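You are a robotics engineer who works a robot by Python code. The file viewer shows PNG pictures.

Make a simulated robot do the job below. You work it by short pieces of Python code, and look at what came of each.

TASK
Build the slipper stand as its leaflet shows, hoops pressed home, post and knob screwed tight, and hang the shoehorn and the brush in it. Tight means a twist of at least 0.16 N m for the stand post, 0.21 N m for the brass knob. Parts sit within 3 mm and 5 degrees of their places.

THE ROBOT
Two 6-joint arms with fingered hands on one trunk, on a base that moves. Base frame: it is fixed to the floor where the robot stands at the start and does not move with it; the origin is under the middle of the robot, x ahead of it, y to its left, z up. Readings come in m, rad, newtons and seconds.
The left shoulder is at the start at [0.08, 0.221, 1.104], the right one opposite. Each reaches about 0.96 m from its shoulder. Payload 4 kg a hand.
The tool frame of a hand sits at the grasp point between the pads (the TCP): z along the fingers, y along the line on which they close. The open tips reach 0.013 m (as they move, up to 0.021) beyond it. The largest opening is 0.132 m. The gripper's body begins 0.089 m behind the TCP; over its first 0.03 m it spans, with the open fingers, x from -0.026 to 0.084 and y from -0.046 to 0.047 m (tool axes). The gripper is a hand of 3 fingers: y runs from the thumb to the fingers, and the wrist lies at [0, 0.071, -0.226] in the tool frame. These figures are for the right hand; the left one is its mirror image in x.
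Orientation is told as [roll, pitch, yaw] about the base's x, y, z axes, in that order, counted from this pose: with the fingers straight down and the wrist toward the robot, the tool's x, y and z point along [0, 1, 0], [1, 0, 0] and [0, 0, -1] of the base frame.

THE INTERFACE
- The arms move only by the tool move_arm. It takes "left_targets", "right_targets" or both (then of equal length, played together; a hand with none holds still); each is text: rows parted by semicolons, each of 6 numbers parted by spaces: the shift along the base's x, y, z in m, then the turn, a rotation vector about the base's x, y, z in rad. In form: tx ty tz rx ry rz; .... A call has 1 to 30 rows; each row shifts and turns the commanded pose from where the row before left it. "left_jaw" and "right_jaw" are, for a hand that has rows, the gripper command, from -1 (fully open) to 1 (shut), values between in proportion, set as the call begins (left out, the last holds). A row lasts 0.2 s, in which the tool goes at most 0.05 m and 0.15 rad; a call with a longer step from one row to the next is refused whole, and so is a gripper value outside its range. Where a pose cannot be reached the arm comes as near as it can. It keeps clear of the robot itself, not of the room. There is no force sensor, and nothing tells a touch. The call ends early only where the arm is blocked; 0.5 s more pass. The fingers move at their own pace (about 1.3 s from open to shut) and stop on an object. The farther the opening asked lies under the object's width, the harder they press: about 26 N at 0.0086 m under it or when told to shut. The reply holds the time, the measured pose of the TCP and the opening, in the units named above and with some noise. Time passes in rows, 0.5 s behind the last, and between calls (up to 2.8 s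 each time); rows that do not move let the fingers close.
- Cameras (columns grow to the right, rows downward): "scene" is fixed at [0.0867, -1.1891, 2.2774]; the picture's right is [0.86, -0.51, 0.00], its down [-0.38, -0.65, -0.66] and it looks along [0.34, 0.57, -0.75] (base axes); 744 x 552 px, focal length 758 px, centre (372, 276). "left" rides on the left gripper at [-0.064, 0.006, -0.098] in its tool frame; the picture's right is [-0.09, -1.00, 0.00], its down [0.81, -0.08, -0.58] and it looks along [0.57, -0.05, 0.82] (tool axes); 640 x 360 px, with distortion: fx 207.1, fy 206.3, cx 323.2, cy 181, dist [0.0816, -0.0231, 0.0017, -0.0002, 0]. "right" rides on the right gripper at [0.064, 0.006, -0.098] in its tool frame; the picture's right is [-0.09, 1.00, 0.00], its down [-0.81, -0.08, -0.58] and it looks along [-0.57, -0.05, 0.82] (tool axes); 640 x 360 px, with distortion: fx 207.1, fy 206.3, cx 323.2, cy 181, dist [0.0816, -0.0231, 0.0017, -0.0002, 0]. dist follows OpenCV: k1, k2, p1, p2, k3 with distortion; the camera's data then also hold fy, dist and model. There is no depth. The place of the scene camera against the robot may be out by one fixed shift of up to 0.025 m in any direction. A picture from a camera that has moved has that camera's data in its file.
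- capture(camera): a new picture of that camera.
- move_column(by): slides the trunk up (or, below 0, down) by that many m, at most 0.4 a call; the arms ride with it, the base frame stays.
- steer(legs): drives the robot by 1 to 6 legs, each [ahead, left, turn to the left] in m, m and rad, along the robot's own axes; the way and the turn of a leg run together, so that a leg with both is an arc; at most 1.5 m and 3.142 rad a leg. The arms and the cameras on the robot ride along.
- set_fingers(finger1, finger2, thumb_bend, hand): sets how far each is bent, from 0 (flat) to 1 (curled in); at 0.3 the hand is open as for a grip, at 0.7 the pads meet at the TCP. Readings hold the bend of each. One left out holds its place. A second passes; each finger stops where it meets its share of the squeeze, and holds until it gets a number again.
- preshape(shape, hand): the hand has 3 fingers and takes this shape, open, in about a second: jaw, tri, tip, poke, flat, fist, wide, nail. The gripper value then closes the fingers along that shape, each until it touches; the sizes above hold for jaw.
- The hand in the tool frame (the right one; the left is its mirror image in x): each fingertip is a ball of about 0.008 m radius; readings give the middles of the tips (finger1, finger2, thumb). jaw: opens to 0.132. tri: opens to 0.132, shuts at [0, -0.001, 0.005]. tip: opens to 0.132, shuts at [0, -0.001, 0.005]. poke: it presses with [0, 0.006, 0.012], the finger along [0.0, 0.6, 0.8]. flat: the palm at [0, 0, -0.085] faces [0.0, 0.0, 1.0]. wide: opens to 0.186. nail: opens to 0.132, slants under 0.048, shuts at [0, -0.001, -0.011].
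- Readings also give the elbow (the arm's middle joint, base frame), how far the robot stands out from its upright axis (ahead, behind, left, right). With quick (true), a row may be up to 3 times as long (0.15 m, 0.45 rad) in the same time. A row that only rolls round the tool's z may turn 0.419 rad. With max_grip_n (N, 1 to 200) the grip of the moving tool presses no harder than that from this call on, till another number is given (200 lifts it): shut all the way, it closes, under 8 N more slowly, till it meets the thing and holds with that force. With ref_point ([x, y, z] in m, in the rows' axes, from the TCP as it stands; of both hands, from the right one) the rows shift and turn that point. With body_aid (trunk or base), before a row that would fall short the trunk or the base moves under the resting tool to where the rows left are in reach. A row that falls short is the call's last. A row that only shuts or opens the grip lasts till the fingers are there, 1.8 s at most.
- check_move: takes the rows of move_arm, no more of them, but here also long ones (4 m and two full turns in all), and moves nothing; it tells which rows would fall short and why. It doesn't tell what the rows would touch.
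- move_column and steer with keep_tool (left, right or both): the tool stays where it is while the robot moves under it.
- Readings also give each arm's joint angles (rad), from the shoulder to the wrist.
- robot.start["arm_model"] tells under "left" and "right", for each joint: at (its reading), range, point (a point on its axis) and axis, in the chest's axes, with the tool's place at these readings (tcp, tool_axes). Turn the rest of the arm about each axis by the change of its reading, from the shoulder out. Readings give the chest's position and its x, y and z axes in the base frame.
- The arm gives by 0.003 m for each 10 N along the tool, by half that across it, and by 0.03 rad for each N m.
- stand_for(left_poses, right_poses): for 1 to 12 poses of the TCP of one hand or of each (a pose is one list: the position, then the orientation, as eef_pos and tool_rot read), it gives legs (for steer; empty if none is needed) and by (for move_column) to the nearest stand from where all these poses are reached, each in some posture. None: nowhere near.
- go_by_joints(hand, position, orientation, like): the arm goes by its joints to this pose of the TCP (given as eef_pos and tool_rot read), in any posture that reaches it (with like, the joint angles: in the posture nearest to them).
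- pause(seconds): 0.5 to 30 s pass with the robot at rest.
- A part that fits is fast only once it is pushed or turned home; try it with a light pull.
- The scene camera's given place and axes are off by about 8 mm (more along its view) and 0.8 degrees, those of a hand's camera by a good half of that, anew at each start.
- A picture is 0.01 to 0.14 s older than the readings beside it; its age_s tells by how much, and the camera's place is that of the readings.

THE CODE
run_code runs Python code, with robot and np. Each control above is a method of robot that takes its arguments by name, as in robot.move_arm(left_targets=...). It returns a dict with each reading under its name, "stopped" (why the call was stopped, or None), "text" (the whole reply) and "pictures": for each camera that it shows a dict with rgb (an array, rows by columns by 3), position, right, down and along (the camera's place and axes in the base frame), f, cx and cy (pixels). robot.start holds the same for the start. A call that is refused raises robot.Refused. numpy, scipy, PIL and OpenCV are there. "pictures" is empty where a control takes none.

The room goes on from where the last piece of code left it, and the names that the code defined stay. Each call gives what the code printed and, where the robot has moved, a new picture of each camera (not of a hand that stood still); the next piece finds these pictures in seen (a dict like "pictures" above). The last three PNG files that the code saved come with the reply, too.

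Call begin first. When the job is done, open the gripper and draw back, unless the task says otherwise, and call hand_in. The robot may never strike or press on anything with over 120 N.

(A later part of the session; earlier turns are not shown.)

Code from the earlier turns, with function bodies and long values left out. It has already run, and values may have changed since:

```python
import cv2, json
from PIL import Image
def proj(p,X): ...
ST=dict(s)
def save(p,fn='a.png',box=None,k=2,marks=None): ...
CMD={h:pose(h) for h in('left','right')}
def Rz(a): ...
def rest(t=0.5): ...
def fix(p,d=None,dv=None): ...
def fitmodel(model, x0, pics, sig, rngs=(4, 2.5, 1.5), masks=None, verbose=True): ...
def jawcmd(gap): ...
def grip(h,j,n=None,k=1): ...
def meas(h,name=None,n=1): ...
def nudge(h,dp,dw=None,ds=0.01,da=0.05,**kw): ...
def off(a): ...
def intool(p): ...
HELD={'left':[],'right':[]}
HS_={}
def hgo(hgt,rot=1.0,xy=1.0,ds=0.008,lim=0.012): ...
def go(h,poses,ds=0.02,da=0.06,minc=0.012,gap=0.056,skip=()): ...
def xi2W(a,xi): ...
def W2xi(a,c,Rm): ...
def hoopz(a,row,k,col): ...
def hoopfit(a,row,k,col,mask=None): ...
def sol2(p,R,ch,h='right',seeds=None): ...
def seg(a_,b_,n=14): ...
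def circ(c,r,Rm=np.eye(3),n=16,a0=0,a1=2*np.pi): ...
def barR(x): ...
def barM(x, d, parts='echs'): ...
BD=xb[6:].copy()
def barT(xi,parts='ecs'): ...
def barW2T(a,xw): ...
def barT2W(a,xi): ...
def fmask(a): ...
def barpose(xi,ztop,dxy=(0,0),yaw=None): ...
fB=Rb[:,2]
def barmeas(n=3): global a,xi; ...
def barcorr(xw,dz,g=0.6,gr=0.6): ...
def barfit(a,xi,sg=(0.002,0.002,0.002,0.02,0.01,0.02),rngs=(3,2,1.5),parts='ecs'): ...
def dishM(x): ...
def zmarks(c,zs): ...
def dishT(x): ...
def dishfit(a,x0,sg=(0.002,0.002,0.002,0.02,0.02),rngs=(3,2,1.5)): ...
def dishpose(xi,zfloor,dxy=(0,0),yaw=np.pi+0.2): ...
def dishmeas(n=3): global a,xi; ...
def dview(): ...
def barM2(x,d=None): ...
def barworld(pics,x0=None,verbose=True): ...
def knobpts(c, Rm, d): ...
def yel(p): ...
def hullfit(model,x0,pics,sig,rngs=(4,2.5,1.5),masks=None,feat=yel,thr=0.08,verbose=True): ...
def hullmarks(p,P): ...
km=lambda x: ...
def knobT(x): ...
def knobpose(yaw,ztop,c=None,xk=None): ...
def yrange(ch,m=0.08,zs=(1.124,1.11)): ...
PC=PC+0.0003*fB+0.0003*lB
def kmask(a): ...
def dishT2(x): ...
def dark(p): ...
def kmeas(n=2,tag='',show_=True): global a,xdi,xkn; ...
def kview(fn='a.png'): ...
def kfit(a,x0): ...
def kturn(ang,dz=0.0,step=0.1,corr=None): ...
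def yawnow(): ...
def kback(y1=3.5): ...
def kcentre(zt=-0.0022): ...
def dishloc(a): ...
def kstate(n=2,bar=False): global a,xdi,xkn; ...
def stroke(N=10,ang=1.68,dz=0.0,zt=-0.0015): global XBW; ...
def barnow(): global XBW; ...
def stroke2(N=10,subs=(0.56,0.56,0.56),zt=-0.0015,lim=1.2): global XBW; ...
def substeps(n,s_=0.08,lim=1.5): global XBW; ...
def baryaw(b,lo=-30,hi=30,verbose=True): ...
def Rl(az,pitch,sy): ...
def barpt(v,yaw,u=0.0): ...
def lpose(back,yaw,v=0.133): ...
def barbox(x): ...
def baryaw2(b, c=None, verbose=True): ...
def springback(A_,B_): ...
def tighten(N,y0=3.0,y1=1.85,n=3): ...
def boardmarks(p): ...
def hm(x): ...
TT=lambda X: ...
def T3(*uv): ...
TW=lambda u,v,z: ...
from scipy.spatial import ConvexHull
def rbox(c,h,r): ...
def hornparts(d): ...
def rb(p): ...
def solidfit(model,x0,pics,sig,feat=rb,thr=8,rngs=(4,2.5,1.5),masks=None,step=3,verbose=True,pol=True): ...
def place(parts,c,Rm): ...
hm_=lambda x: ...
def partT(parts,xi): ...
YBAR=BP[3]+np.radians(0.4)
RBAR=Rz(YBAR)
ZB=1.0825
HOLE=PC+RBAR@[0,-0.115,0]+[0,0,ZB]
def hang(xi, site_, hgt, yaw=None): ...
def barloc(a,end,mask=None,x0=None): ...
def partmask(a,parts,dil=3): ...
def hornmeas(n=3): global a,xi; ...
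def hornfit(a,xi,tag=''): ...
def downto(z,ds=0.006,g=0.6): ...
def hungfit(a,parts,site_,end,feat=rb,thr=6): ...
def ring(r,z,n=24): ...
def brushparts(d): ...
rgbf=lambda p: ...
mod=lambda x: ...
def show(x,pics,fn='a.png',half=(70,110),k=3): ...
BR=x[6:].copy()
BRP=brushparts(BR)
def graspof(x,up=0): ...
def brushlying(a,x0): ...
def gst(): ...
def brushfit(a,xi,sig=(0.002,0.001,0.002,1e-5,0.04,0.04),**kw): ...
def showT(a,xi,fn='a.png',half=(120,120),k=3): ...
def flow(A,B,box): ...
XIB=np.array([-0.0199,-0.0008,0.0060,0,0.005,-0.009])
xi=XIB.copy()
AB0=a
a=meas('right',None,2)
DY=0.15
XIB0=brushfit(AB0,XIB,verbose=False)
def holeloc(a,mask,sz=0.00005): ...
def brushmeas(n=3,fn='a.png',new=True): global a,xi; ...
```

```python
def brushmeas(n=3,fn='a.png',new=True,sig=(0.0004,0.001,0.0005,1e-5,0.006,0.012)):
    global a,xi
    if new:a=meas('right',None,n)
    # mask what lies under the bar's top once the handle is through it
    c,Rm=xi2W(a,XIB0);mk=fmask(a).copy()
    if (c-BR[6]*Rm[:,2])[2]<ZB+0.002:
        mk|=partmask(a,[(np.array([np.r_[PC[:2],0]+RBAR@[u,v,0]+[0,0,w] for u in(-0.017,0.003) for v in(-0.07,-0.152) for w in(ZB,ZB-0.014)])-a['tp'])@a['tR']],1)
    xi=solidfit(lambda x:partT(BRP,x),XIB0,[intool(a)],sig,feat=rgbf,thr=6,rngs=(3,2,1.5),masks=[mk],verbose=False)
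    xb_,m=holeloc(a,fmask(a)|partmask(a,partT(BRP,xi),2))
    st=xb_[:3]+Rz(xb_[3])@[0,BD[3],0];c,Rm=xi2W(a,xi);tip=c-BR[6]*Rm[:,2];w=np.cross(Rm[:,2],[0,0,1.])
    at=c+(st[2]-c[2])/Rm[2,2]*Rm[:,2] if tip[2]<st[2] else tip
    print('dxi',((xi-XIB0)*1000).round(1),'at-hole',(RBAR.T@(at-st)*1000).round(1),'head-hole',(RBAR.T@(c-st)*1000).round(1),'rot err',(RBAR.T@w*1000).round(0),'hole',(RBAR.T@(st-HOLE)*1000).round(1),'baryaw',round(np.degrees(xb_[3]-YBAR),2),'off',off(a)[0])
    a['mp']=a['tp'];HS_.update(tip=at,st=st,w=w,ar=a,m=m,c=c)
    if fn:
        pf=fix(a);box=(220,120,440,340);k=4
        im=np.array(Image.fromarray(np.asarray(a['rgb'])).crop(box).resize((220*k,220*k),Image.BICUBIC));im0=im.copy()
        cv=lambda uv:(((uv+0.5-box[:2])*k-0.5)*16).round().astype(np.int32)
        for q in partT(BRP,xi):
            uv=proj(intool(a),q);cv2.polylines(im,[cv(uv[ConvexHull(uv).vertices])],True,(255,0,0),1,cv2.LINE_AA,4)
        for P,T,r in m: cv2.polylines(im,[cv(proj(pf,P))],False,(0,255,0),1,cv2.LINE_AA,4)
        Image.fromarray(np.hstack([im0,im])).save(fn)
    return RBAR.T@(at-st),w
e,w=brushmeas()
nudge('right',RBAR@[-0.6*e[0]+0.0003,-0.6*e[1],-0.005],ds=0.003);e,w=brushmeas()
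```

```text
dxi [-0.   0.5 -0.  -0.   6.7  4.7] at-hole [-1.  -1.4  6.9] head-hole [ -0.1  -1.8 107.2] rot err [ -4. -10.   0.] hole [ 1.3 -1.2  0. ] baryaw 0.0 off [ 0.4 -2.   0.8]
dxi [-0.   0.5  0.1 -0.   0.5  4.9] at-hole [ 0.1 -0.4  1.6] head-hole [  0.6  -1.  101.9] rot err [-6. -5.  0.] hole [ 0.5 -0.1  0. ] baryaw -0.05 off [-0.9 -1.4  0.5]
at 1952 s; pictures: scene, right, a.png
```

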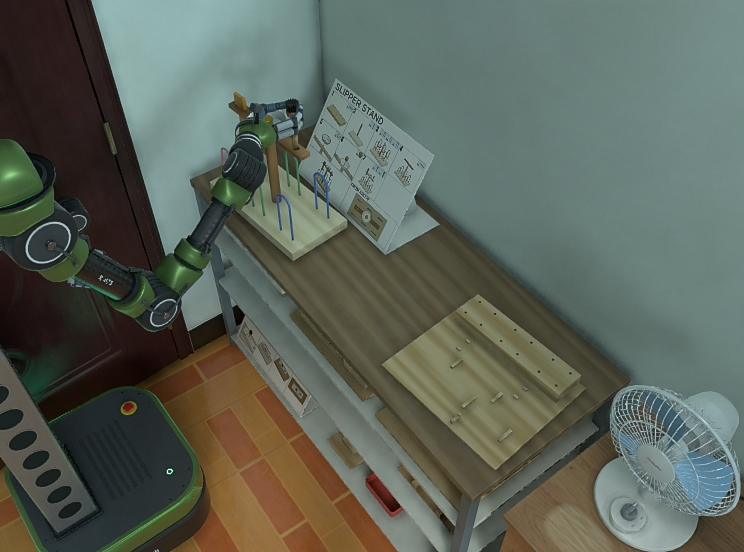

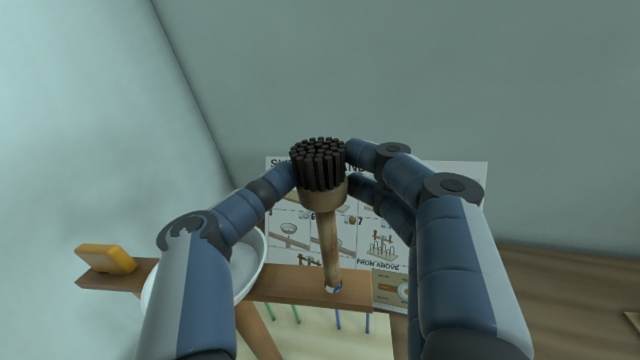

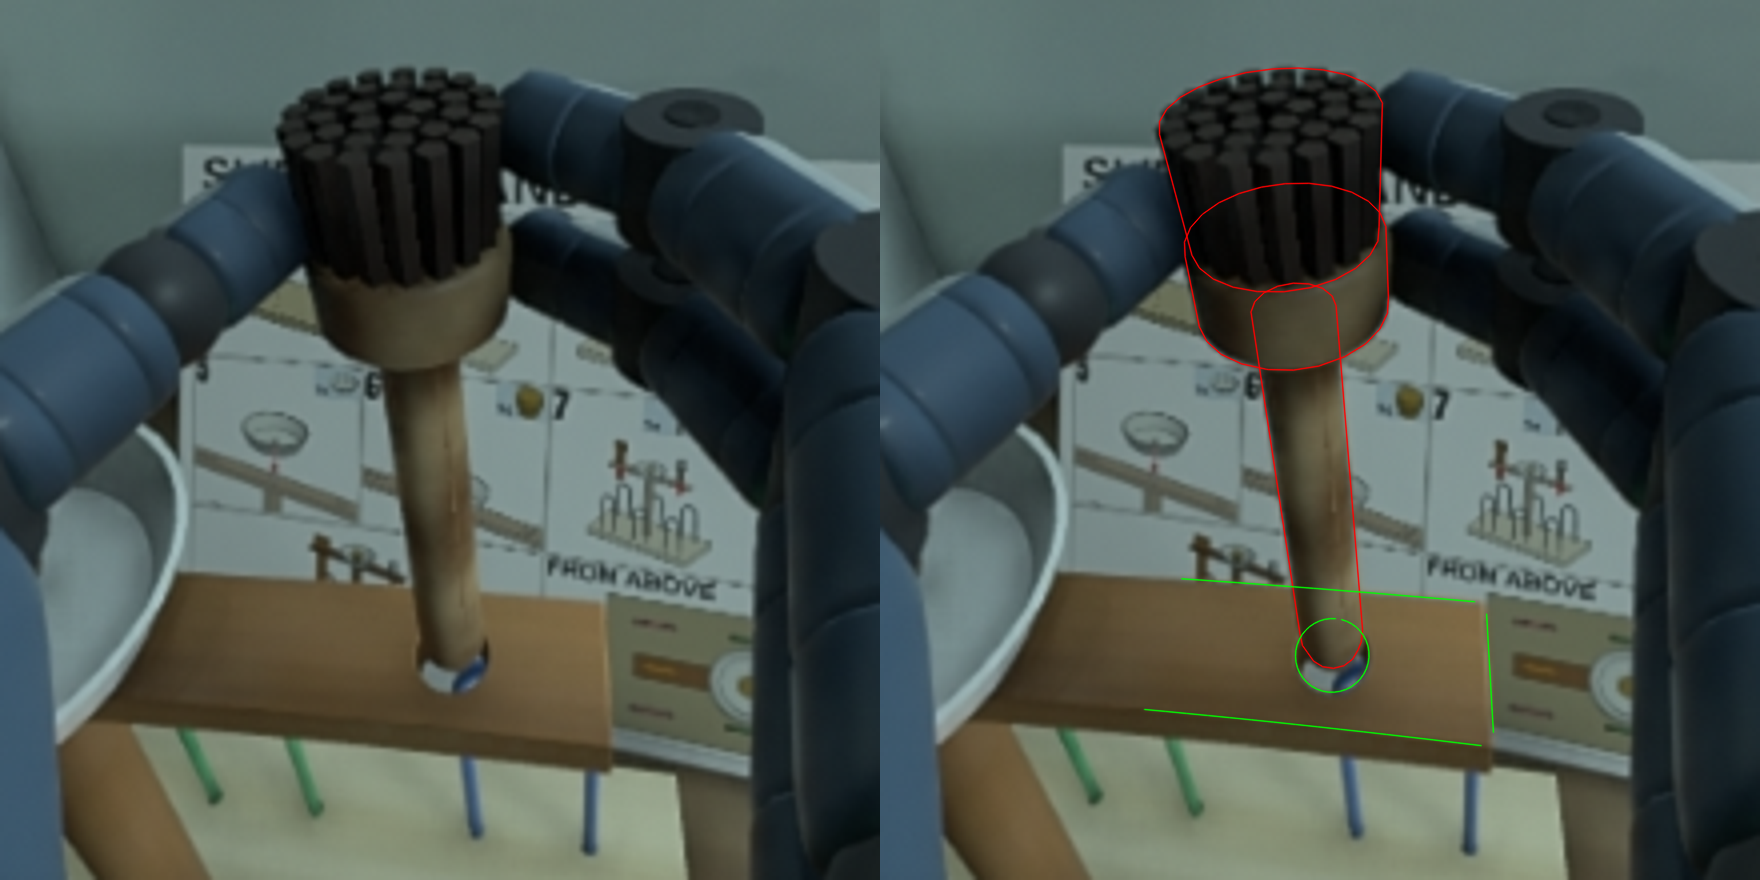

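```python
nudge('right',[0,0,-0.006],ds=0.002);e,w=brushmeas(fn=None);gst()
if np.abs(xi-XIB0)[:3].max()<0.0012 and np.abs(e[:2]).max()<0.002:
    nudge('right',RBAR@[-0.4*e[0],-0.4*e[1],-0.006],ds=0.002);e,w=brushmeas();gst()
```

```text
dxi [-0.1  0.5  0.1 -0.  -0.9  5.3] at-hole [0.7 1.6 0. ] head-hole [ 0.9  0.8 95.6] rot err [-9. -2.  0.] hole [-0.1  0.2 -0. ] baryaw -0.01 off [-1.6  0.1  0.4]
gap 0.027 [[11.8, 20.1, 4.3], [-12.8, 21.5, 4.8], [-0.1, -21.7, 3.9]] [0.63, 0.62, 0.61]
dxi [-0.1  0.3  0.1 -0.  -3.8  9. ] at-hole [ 0.9 -0.9  0. ] head-hole [ 0.4 -1.5 91.6] rot err [-7.  5.  0.] hole [1.1 0.3 0. ] baryaw -0.1 off [-0.2 -0.6  1.8]
gap 0.0272 [[11.8, 20.1, 4.3], [-12.8, 21.5, 4.8], [-0.1, -21.7, 3.9]] [0.63, 0.62, 0.61]
at 1956 s; pictures: scene, right, a.png
```

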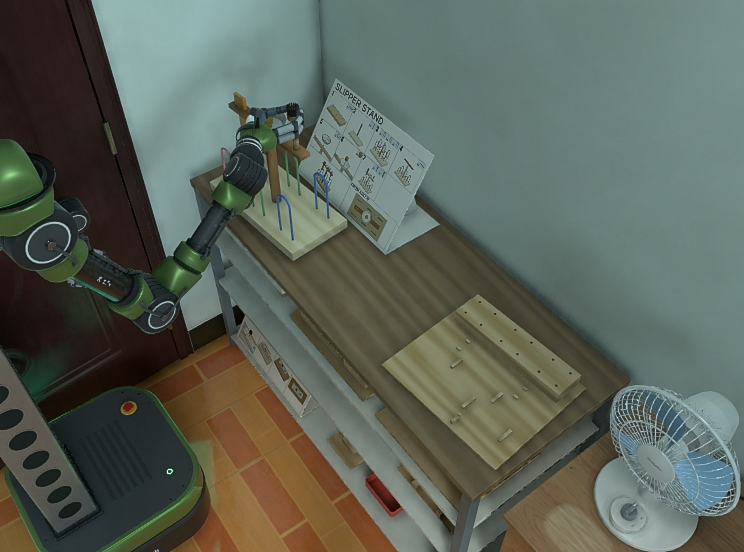

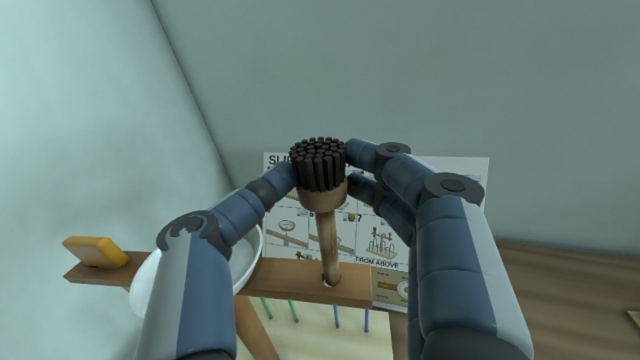

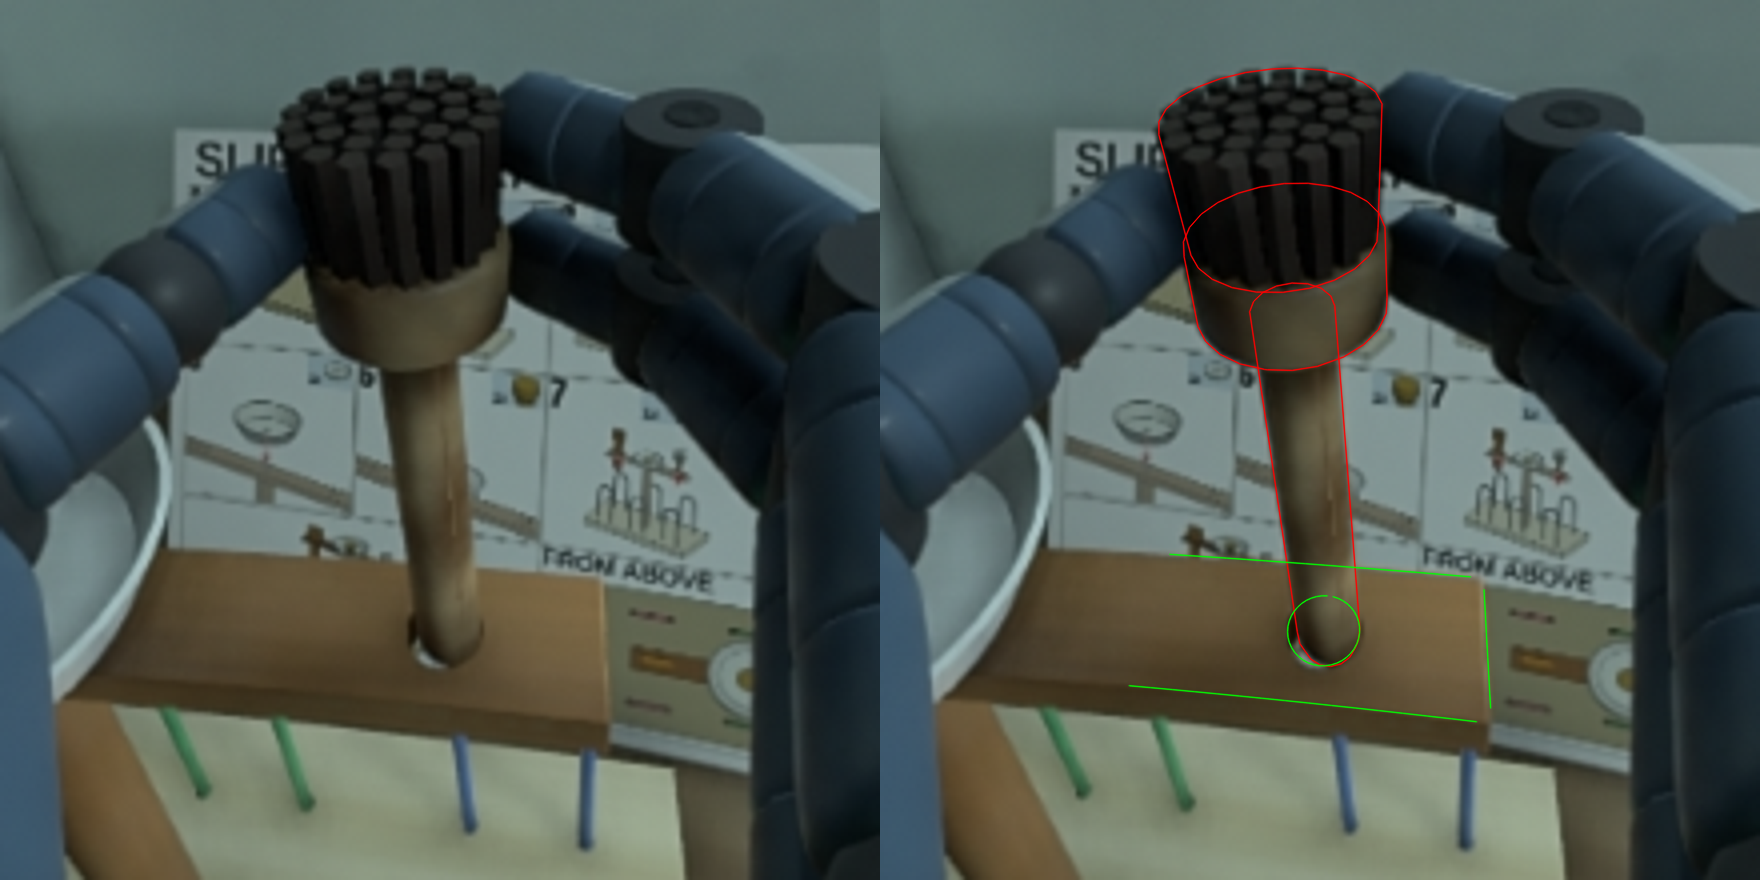

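```python
nudge('right',RBAR@[-0.0003,0.0006,0],ds=0.002)
e,w=brushmeas(fn=None)
nudge('right',[0,0,-0.005],ds=0.002);e,w=brushmeas();gst();print(off(a))
```

```text
dxi [-0.1  0.4  0.1 -0.  -5.9  7.2] at-hole [1. 0. 0.] head-hole [ 0.2 -0.4 91.7] rot err [-5.  8.  0.] hole [ 1.1 -0.6  0. ] baryaw -0.16 off [-0.  -0.9  1.9]
dxi [-0.1  0.4  0.1 -0.  -1.5  2.7] at-hole [ 0.8 -0.9  0. ] head-hole [ 0.4 -0.8 84.8] rot err [1. 4. 0.] hole [ 1.  -0.1  0. ] baryaw 0.02 off [-0.3 -0.9  0.3]
gap 0.0272 [[11.8, 20.1, 4.3], [-12.8, 21.5, 4.8], [-0.1, -21.7, 3.9]] [0.63, 0.62, 0.61]
(array([-0.3, -1. ,  0.4]), array([-2.3, -1.3, -1.8]))
at 1958 s; pictures: scene, right, a.png
```

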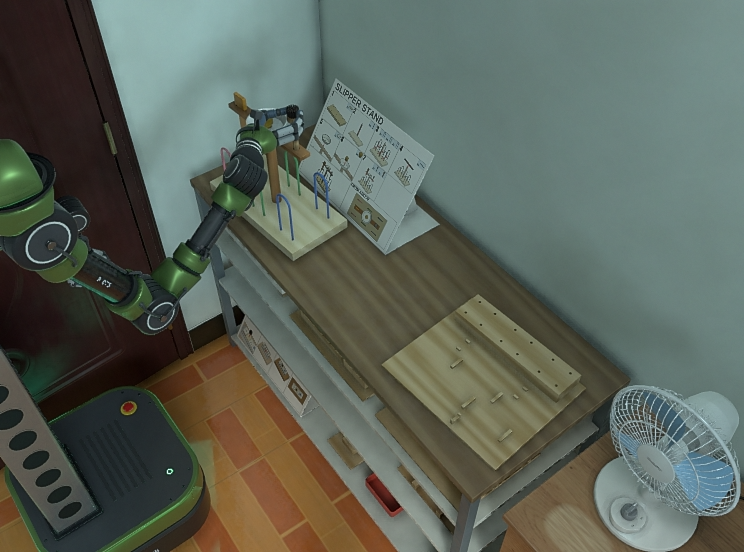

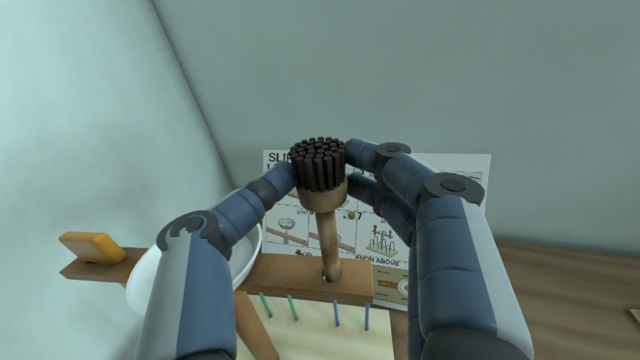

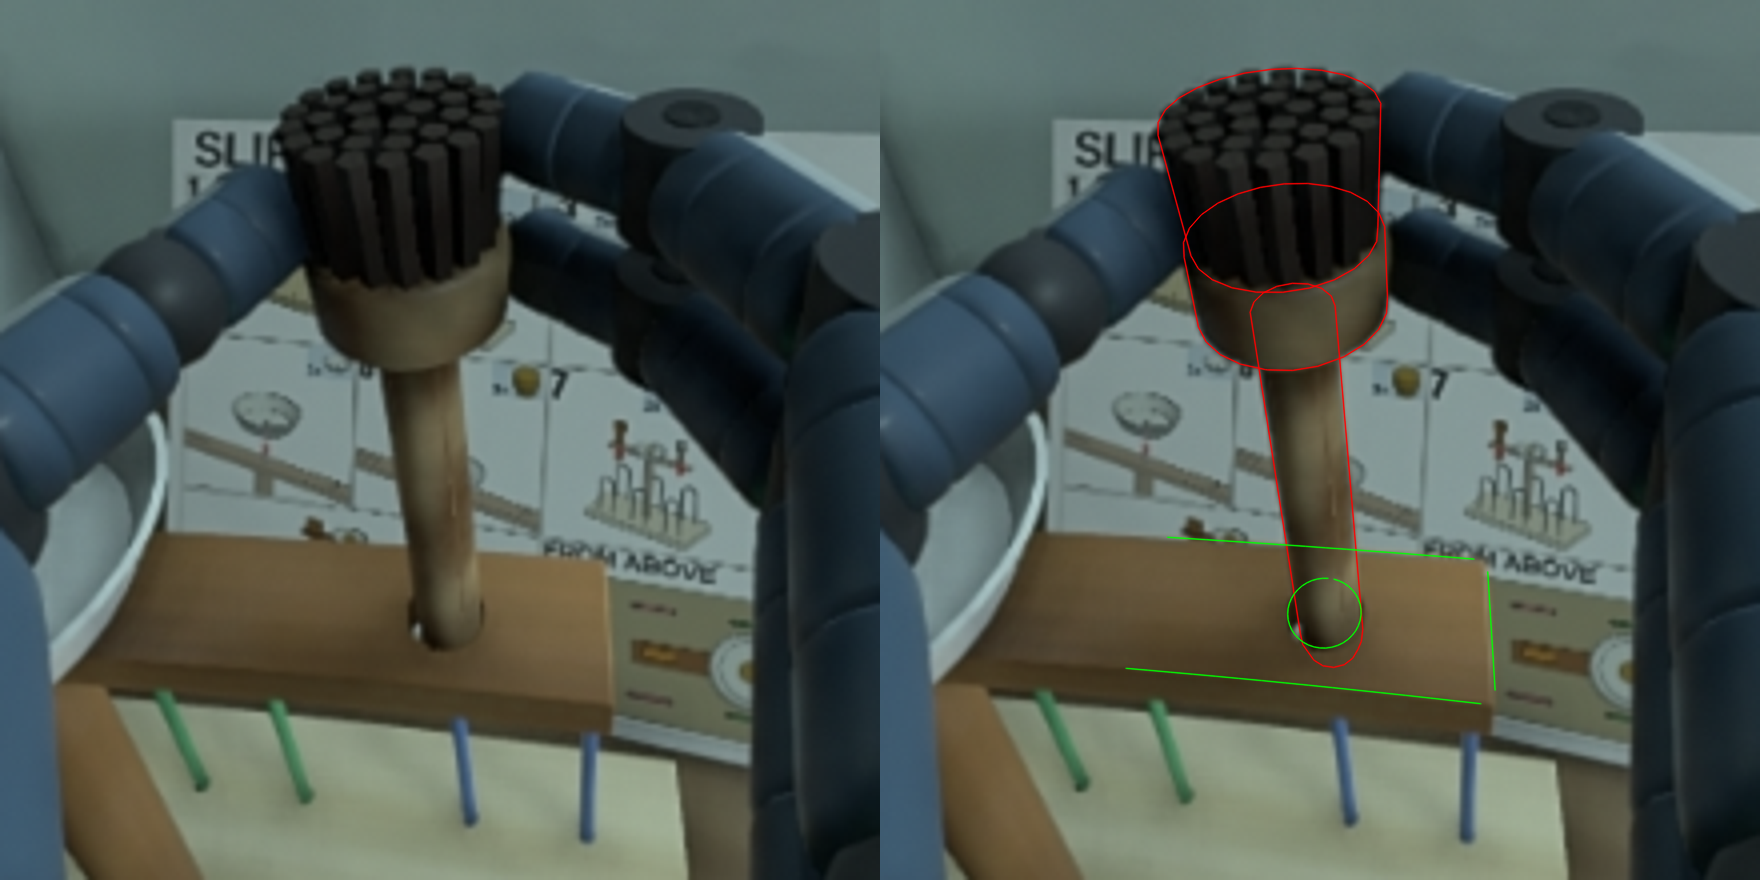

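```python
def stepdown(z,g=0.4):
    d=HS_['st']+[0,0,z]-HS_['c'];d[:2]=g*(HS_['st']-HS_['tip'])[:2];nudge('right',d,ds=0.004)
for z in (0.073,0.060,0.047,0.035):
    stepdown(z);e,w=brushmeas()
    if np.abs(xi-XIB0)[:3].max()>0.0015 or np.abs(xi-XIB0)[4:].max()>0.03 or abs(off(a)[0][2])>2.5: print('stop');break
gst()
```

```text
dxi [-0.1  0.4  0.1 -0.  -2.5  4.7] at-hole [ 1.1 -0.6  0. ] head-hole [ 0.8 -0.8 72.1] rot err [-2.  4.  0.] hole [0.9 0.9 0. ] baryaw 0.01 off [ 0.  -0.4 -0.6]
dxi [-0.1  0.5  0.1 -0.  -2.   3.5] at-hole [ 0.2 -0.7  0. ] head-hole [-0.1 -0.7 61.6] rot err [-0.  4.  0.] hole [1.8 0.7 0. ] baryaw -0.04 off [ 0.7 -0.6  0.8]
dxi [ 0.2  0.5  0.  -0.  -3.9  2.4] at-hole [ 0.1 -1.1  0. ] head-hole [-0.2 -1.  46.5] rot err [1. 6. 0.] hole [-0.2  0.5 -0. ] baryaw -0.19 off [-0.9 -1.6  0.4]
dxi [ 0.1  0.5 -0.  -0.  -1.3  1.2] at-hole [-0.3  0.   0. ] head-hole [-0.4  0.1 36.1] rot err [3. 4. 0.] hole [ 0.7 -0.2  0. ] baryaw -0.12 off [-0.3 -1.1  1.2]
gap 0.0272 [[11.8, 20.1, 4.3], [-12.8, 21.5, 4.8], [-0.1, -21.7, 3.9]] [0.63, 0.62, 0.61]
at 1964 s; pictures: scene, right, a.png
```

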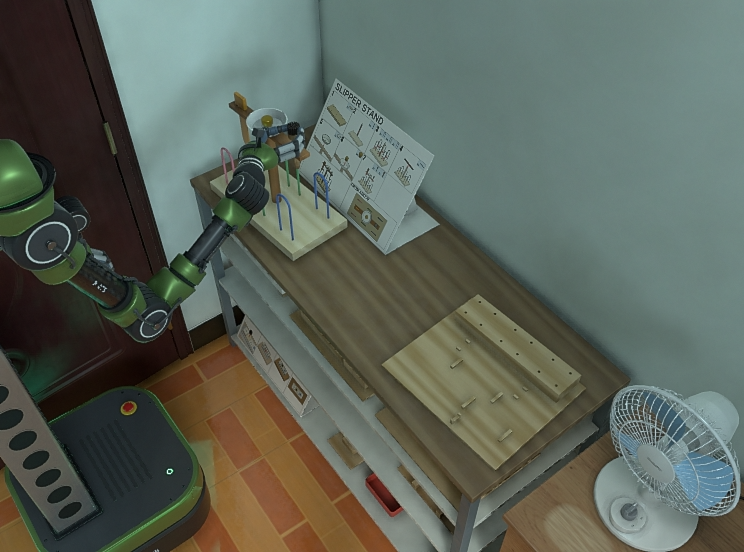

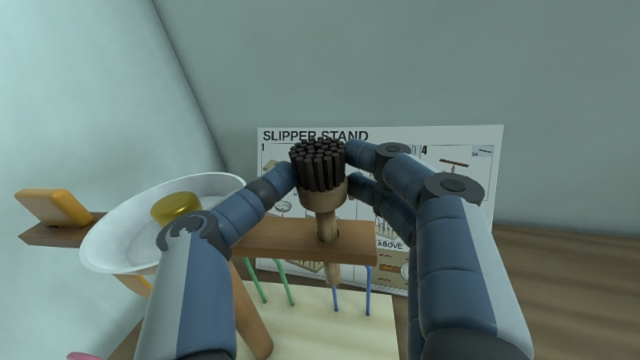

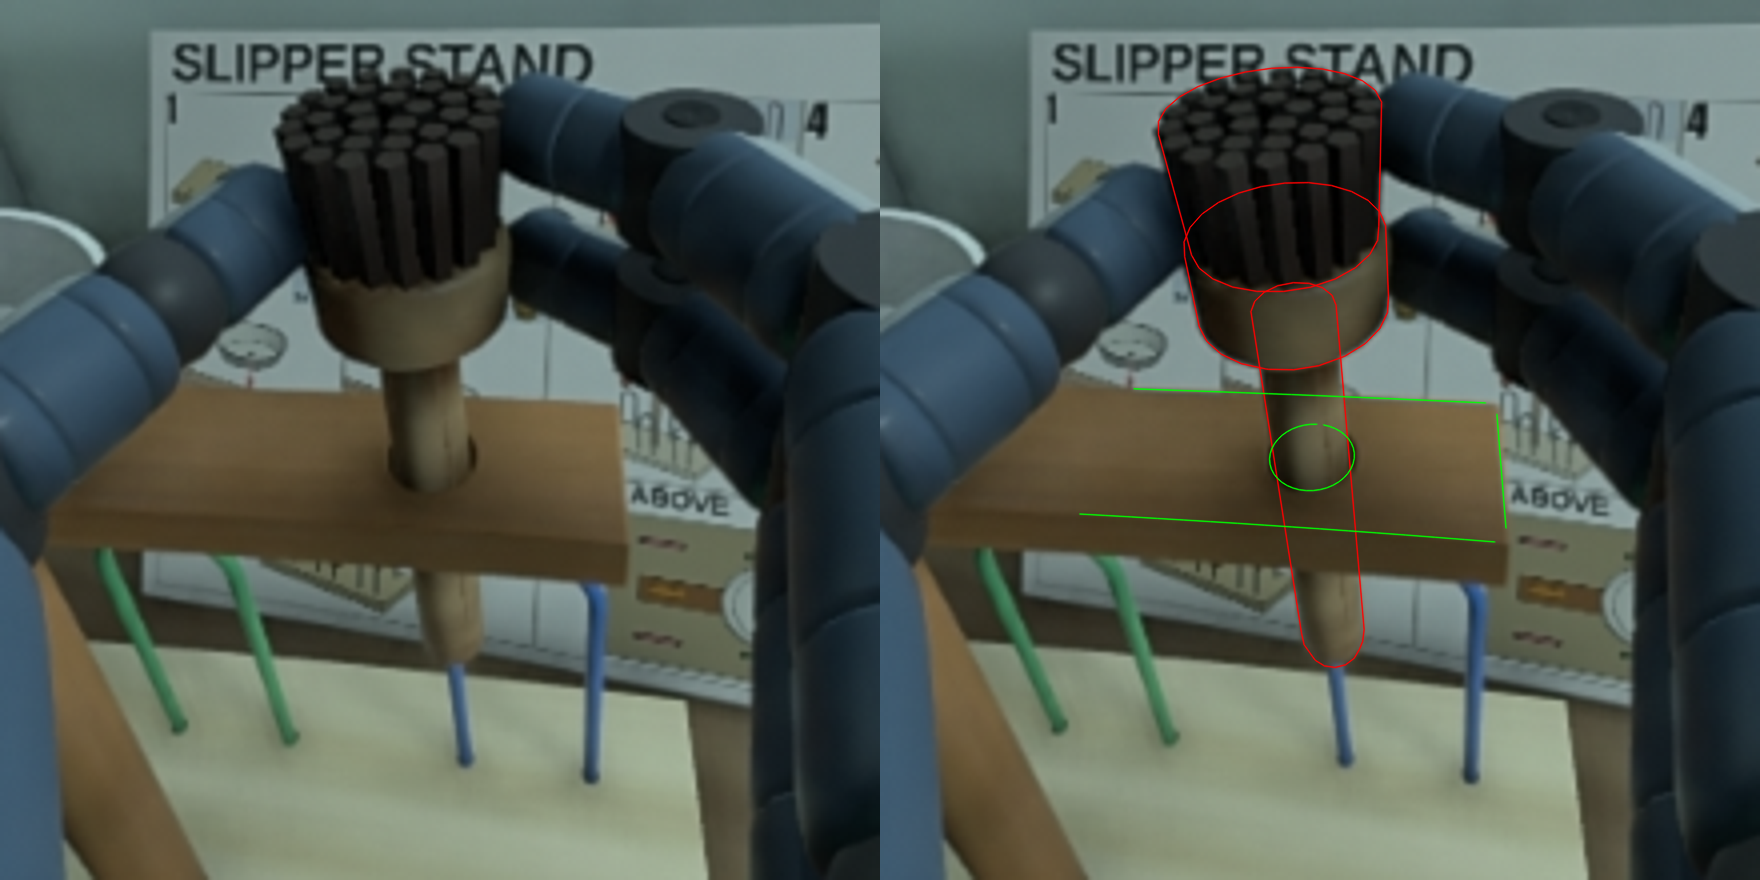

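```python
for z in (0.024,0.014,0.008):
    stepdown(z);e,w=brushmeas()
    if np.abs(xi-XIB0)[:3].max()>0.0015 or np.abs(xi-XIB0)[4:].max()>0.03 or abs(off(a)[0][2])>2.5: print('stop');break
gst()
```

```text
dxi [-0.   0.5 -0.  -0.   3.8  0.3] at-hole [1.4 0.3 0. ] head-hole [ 1.5  0.4 23.4] rot err [ 6. -2.  0.] hole [-0.7  0.2 -0. ] baryaw -0.06 off [-0.1 -0.5  1.1]
dxi [-0.   0.5 -0.1 -0.  -8.2  0.6] at-hole [ 1.8 -0.1  0. ] head-hole [ 1.6 -0.1 13.2] rot err [2. 9. 0.] hole [-1.9 -0.9 -0. ] baryaw -0.86 off [ 0.  -2.   0.5]
dxi [ 0.2  0.5 -0.5 -0.  -9.4  0.4] at-hole [-0.9 -0.   0. ] head-hole [-1.1  0.  10.7] rot err [ 3. 13.  0.] hole [-0.2 -0.9  0. ] baryaw -0.75 off [-0.1 -1.8  2.1]
stop
gap 0.0272 [[11.8, 20.1, 4.3], [-12.8, 21.5, 4.8], [-0.1, -21.7, 3.9]] [0.63, 0.62, 0.61]
at 1969 s; pictures: scene, right, a.png
```

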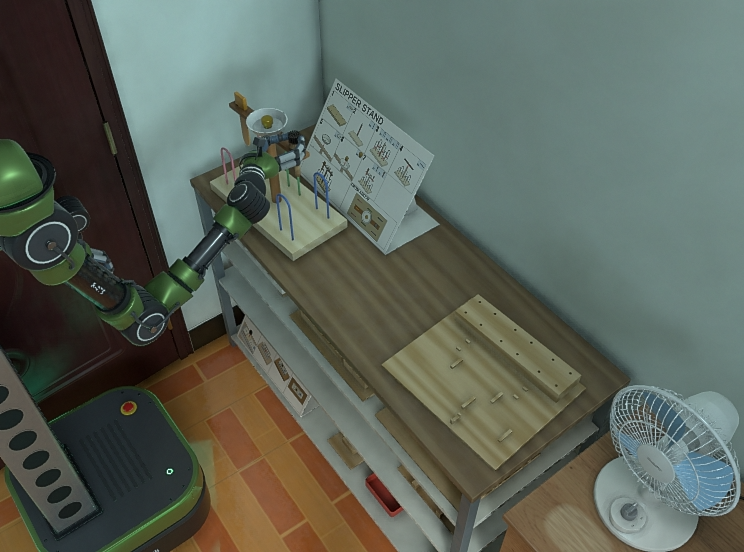

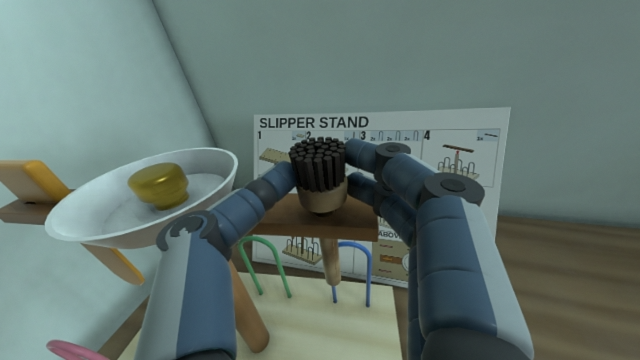

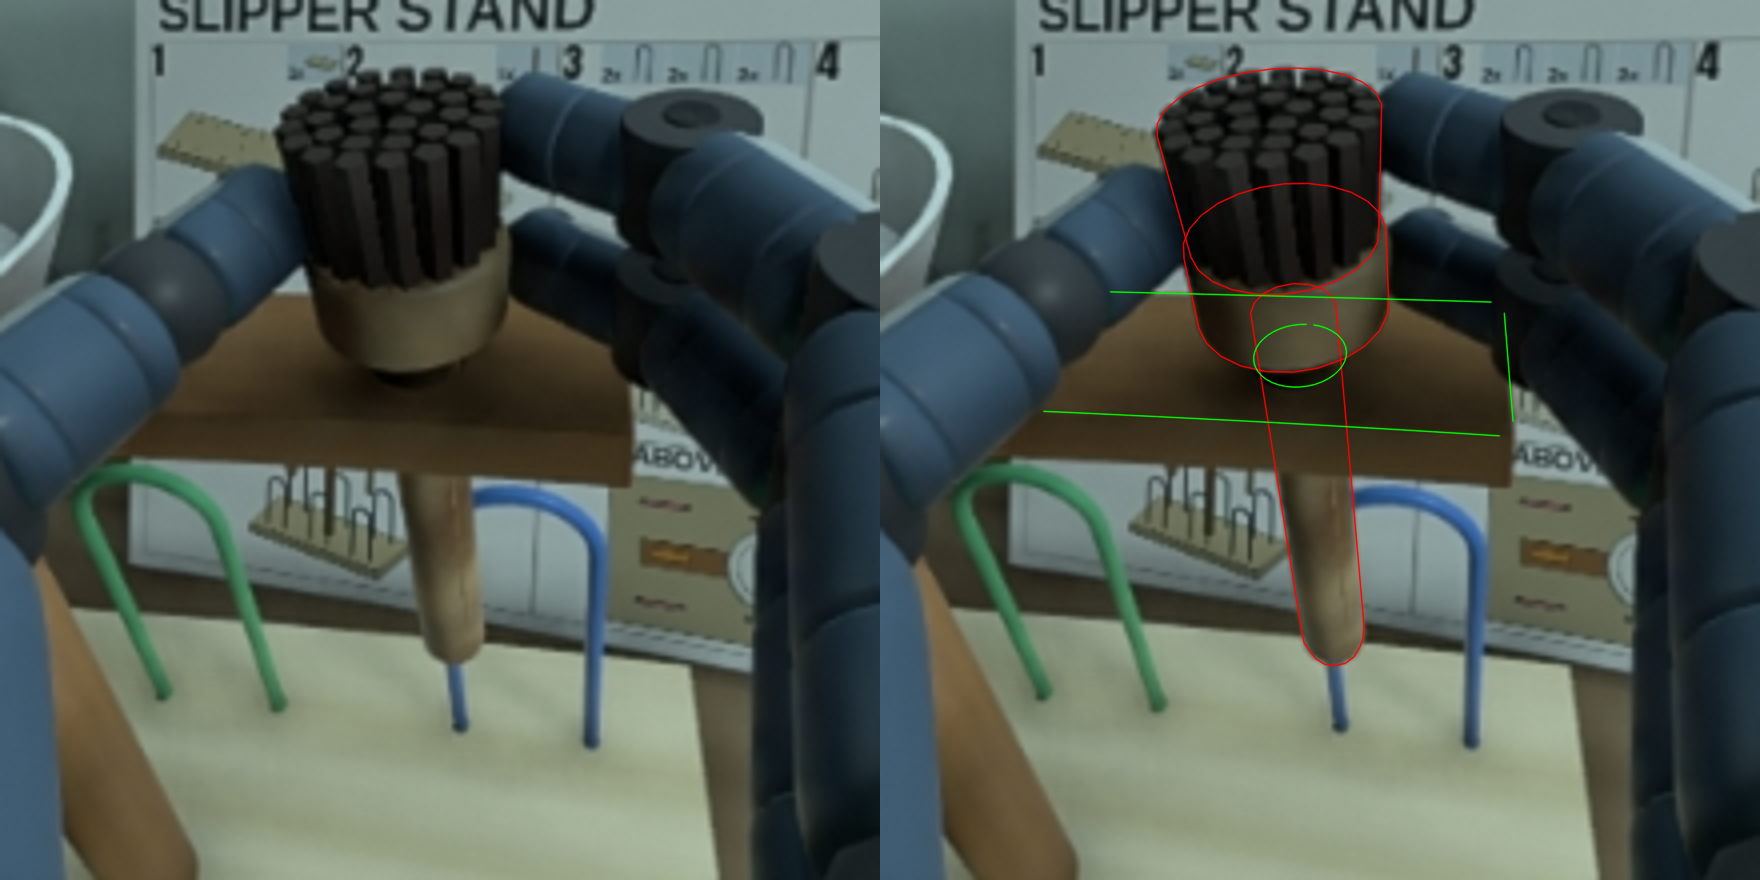

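```python
for i in range(2):
    nudge('right',[0,0,-0.0025],ds=0.002);e,w=brushmeas();print(a['tp'],a['cp'],off(a)[1])
    if abs(off(a)[0][2])>3.5 or np.abs(xi-XIB0)[:3].max()>0.0015 or HS_['c'][2]-ZB<0.005: break
gst()
```

```text
dxi [  0.4   0.5  -0.7  -0.  -24.7   0.8] at-hole [-0.7 -0.4  0. ] head-hole [-0.9 -0.4  7.6] rot err [-0. 27.  0.] hole [-1.4 -0.7  0. ] baryaw -0.99 off [-0.8 -2.2  1.9]
[0.6424 0.1596 1.1096] [0.6433 0.1619 1.1077] [-2.5 -1.2 -1.8]
dxi [  0.3   0.6  -0.7  -0.  -25.9  -0.3] at-hole [-0.6 -0.4  0. ] head-hole [-0.8 -0.4  5.3] rot err [ 0. 28.  0.] hole [-0.6 -0.7  0. ] baryaw -1.36 off [-0. -2.  2.]
[0.6433 0.1598 1.1074] [0.6433 0.1619 1.1052] [-2.1 -0.9 -2.5]
gap 0.0272 [[11.8, 20.1, 4.3], [-12.8, 21.5, 4.8], [-0.1, -21.7, 3.9]] [0.63, 0.62, 0.61]
at 1971 s; pictures: scene, right, a.png
```

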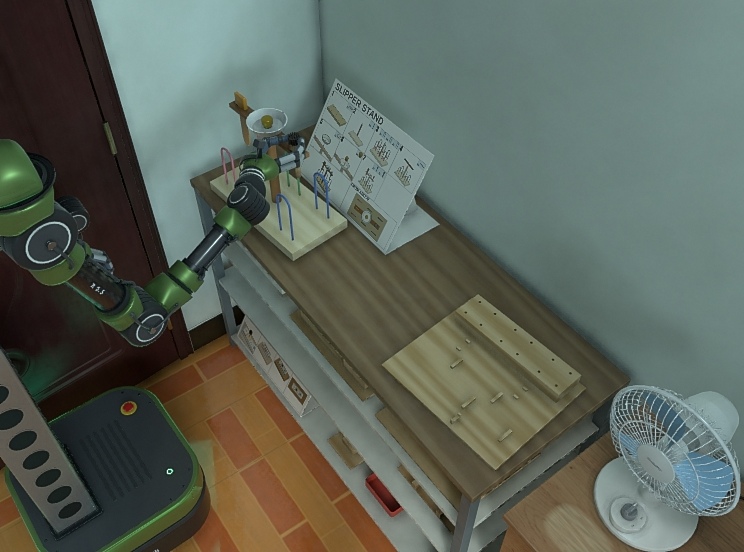

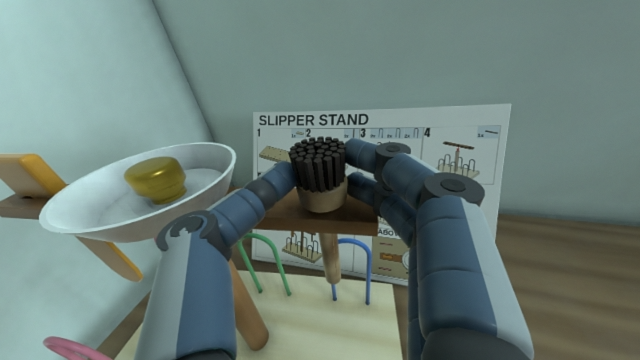

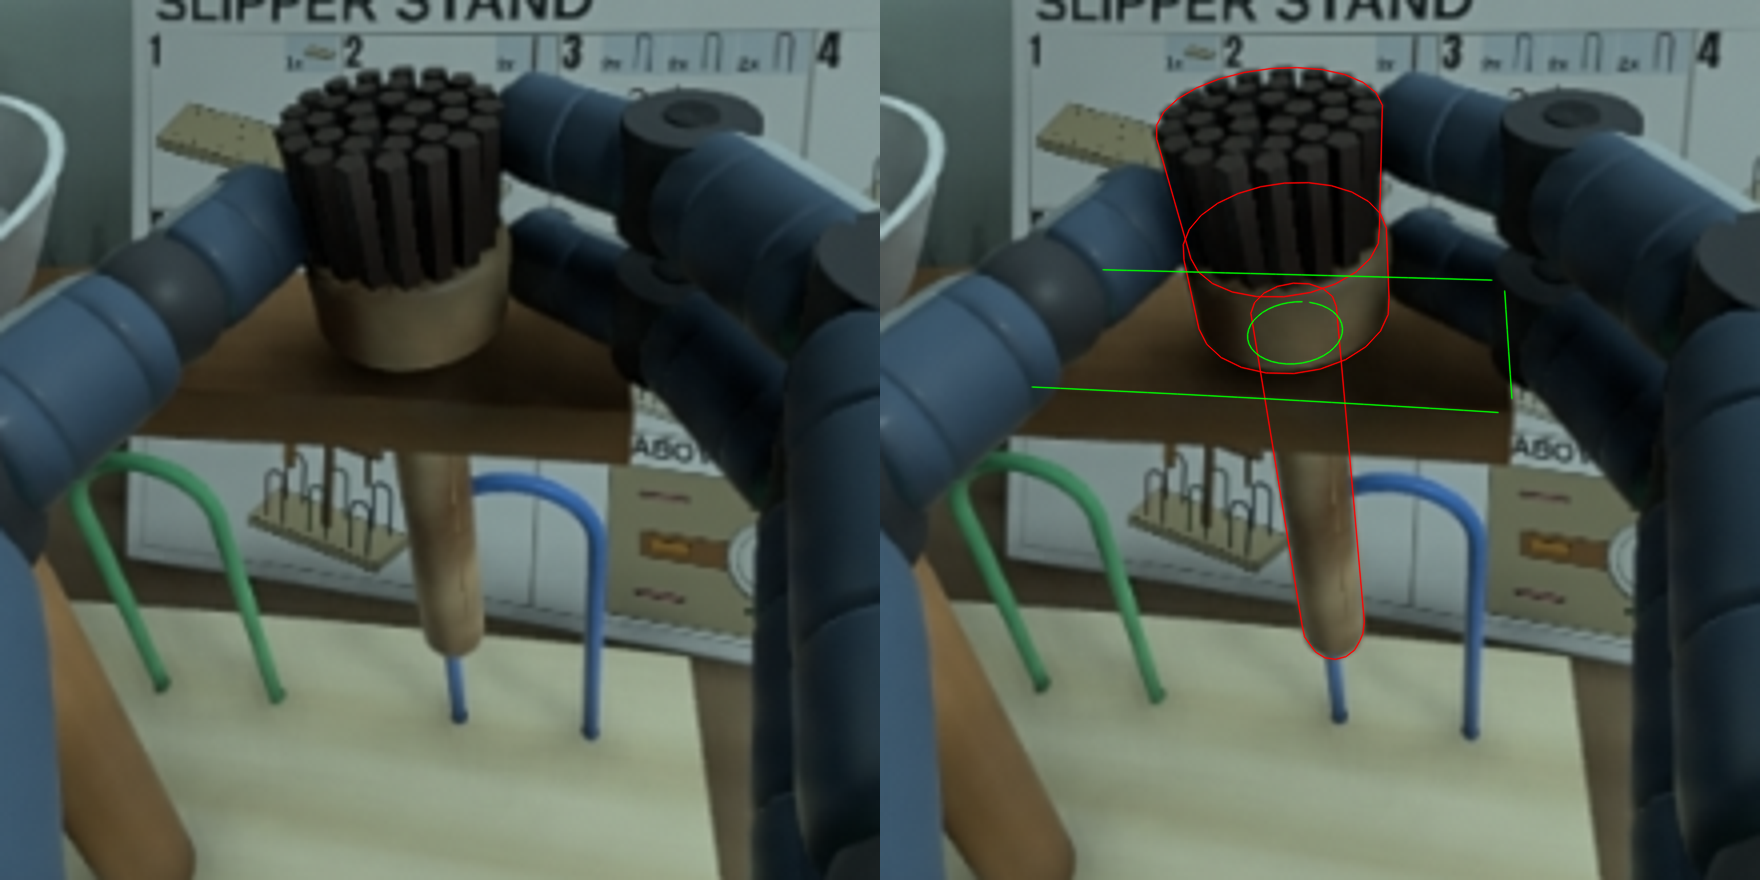

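```python
nudge('right',0.0009*fB+[0,0,-0.002],ds=0.002);e,w=brushmeas(fn=None)
grip('right',1,1,1);rest(1.0);gst()
e,w=brushmeas(sig=(0.003,0.001,0.001,1e-5,0.02,0.02))
```

```text
dxi [  0.5   0.6  -1.3  -0.  -17.6   0. ] at-hole [-1.7 -0.4  0. ] head-hole [-1.8 -0.4  3.4] rot err [ 1. 21.  0.] hole [-0.1 -0.6  0. ] baryaw -1.07 off [-0.9 -1.9  2.1]
gap 0.0284 [[12.4, 21.2, 5.5], [-12.1, 21.6, 5.5], [0.2, -24.0, 3.8]] [0.62, 0.62, 0.6]
dxi [  0.5  -0.2  -0.5  -0.  -30.1   6.8] at-hole [-0.6  0.3  0. ] head-hole [-0.8  0.3  3.6] rot err [-8. 33.  0.] hole [-0.5 -0.3 -0. ] baryaw -0.07 off [-0.9 -1.9  2.2]
at 1975 s; pictures: scene, a.png
```

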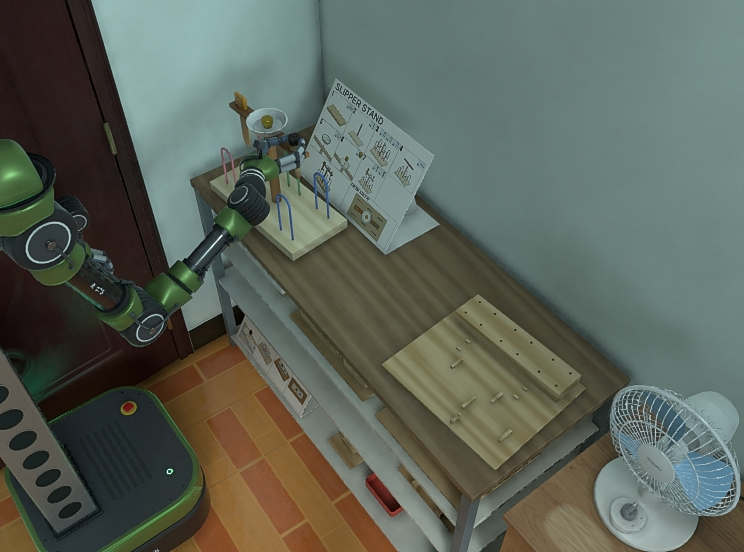

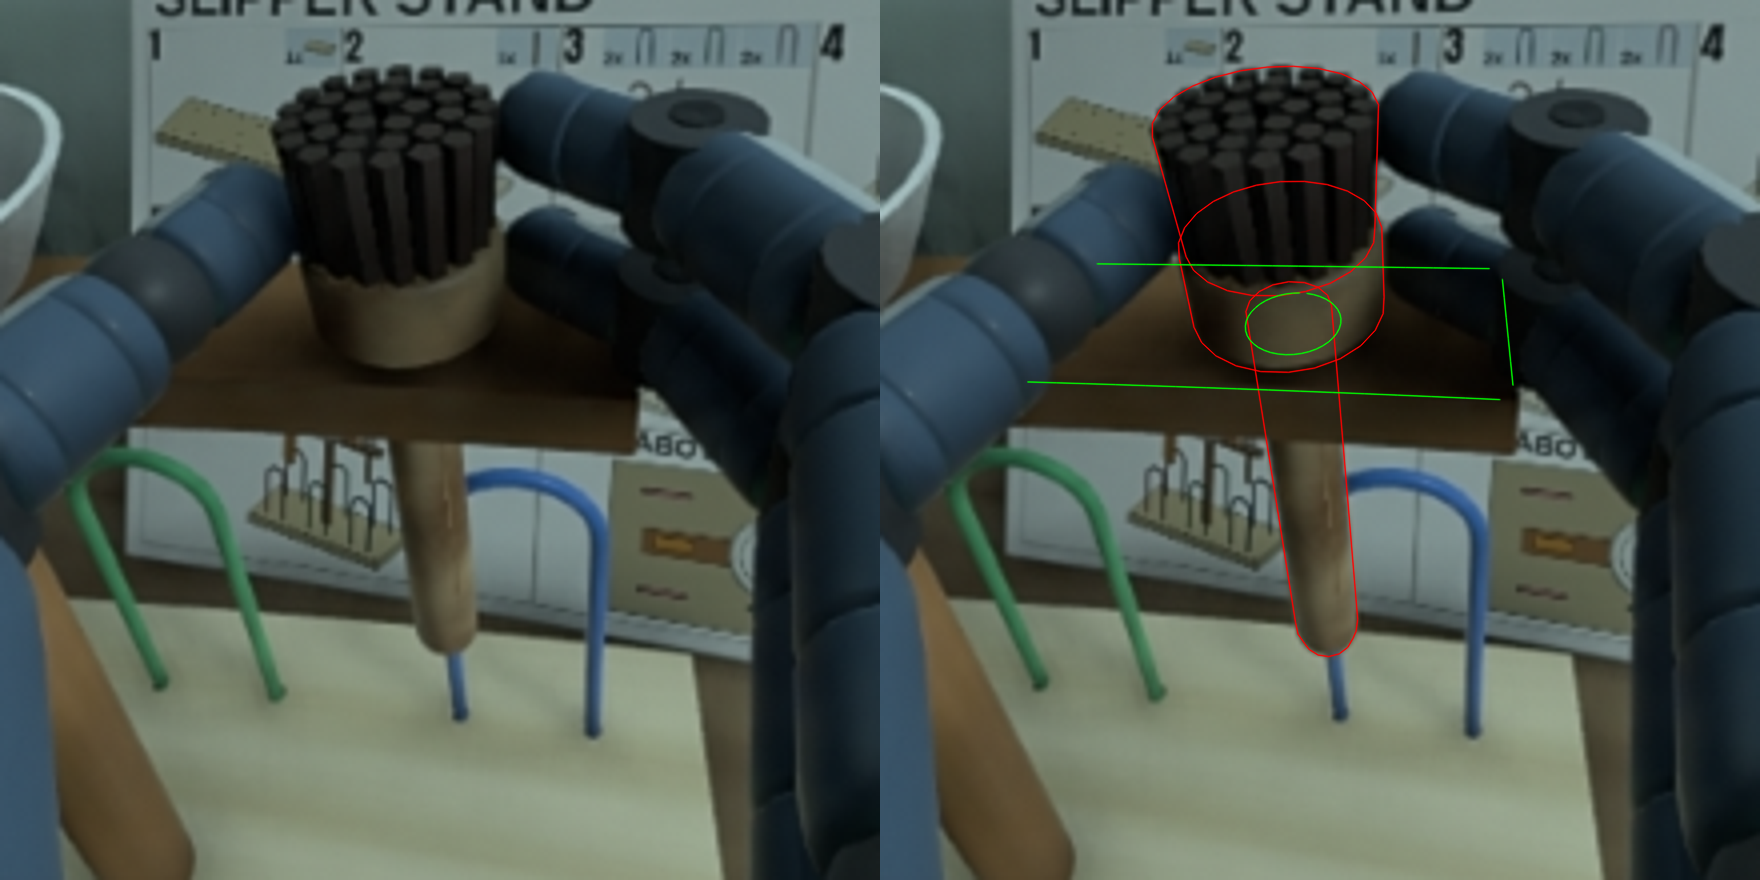

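```python
grip('right',jawcmd(0.046),5,1);rest(1.0);gst()
a=meas('right',None,2);save(a,'a.png',(220,120,440,340),4)
HELD['right']=[]
if ST['right_finger_gap']>0.04:
    nudge('right',[0,0,0.005],ds=0.003)
    p,R=CMD['right'];nudge('right',-0.042*R[:,2],ds=0.008)
    a=meas('right',None,3);xh=hungfit(a,BRP,HOLE,-1,feat=rgbf,thr=6)
    c,Rm=xh[:3],barR(xh);showT(a,W2xi(a,c,Rm)[:6],'b.png')
```

```text
gap 0.0451 [[11.8, 30.6, 6.6], [-12.0, 31.3, 5.6], [0.4, -32.5, 3.7]] [0.56, 0.56, 0.56]
offset mm [-2.1  3.1 -0.5] deg [ 0.  -0.8  0.1] frac [0.984375]
at 1980 s; pictures: scene, right, a.png, b.png
```

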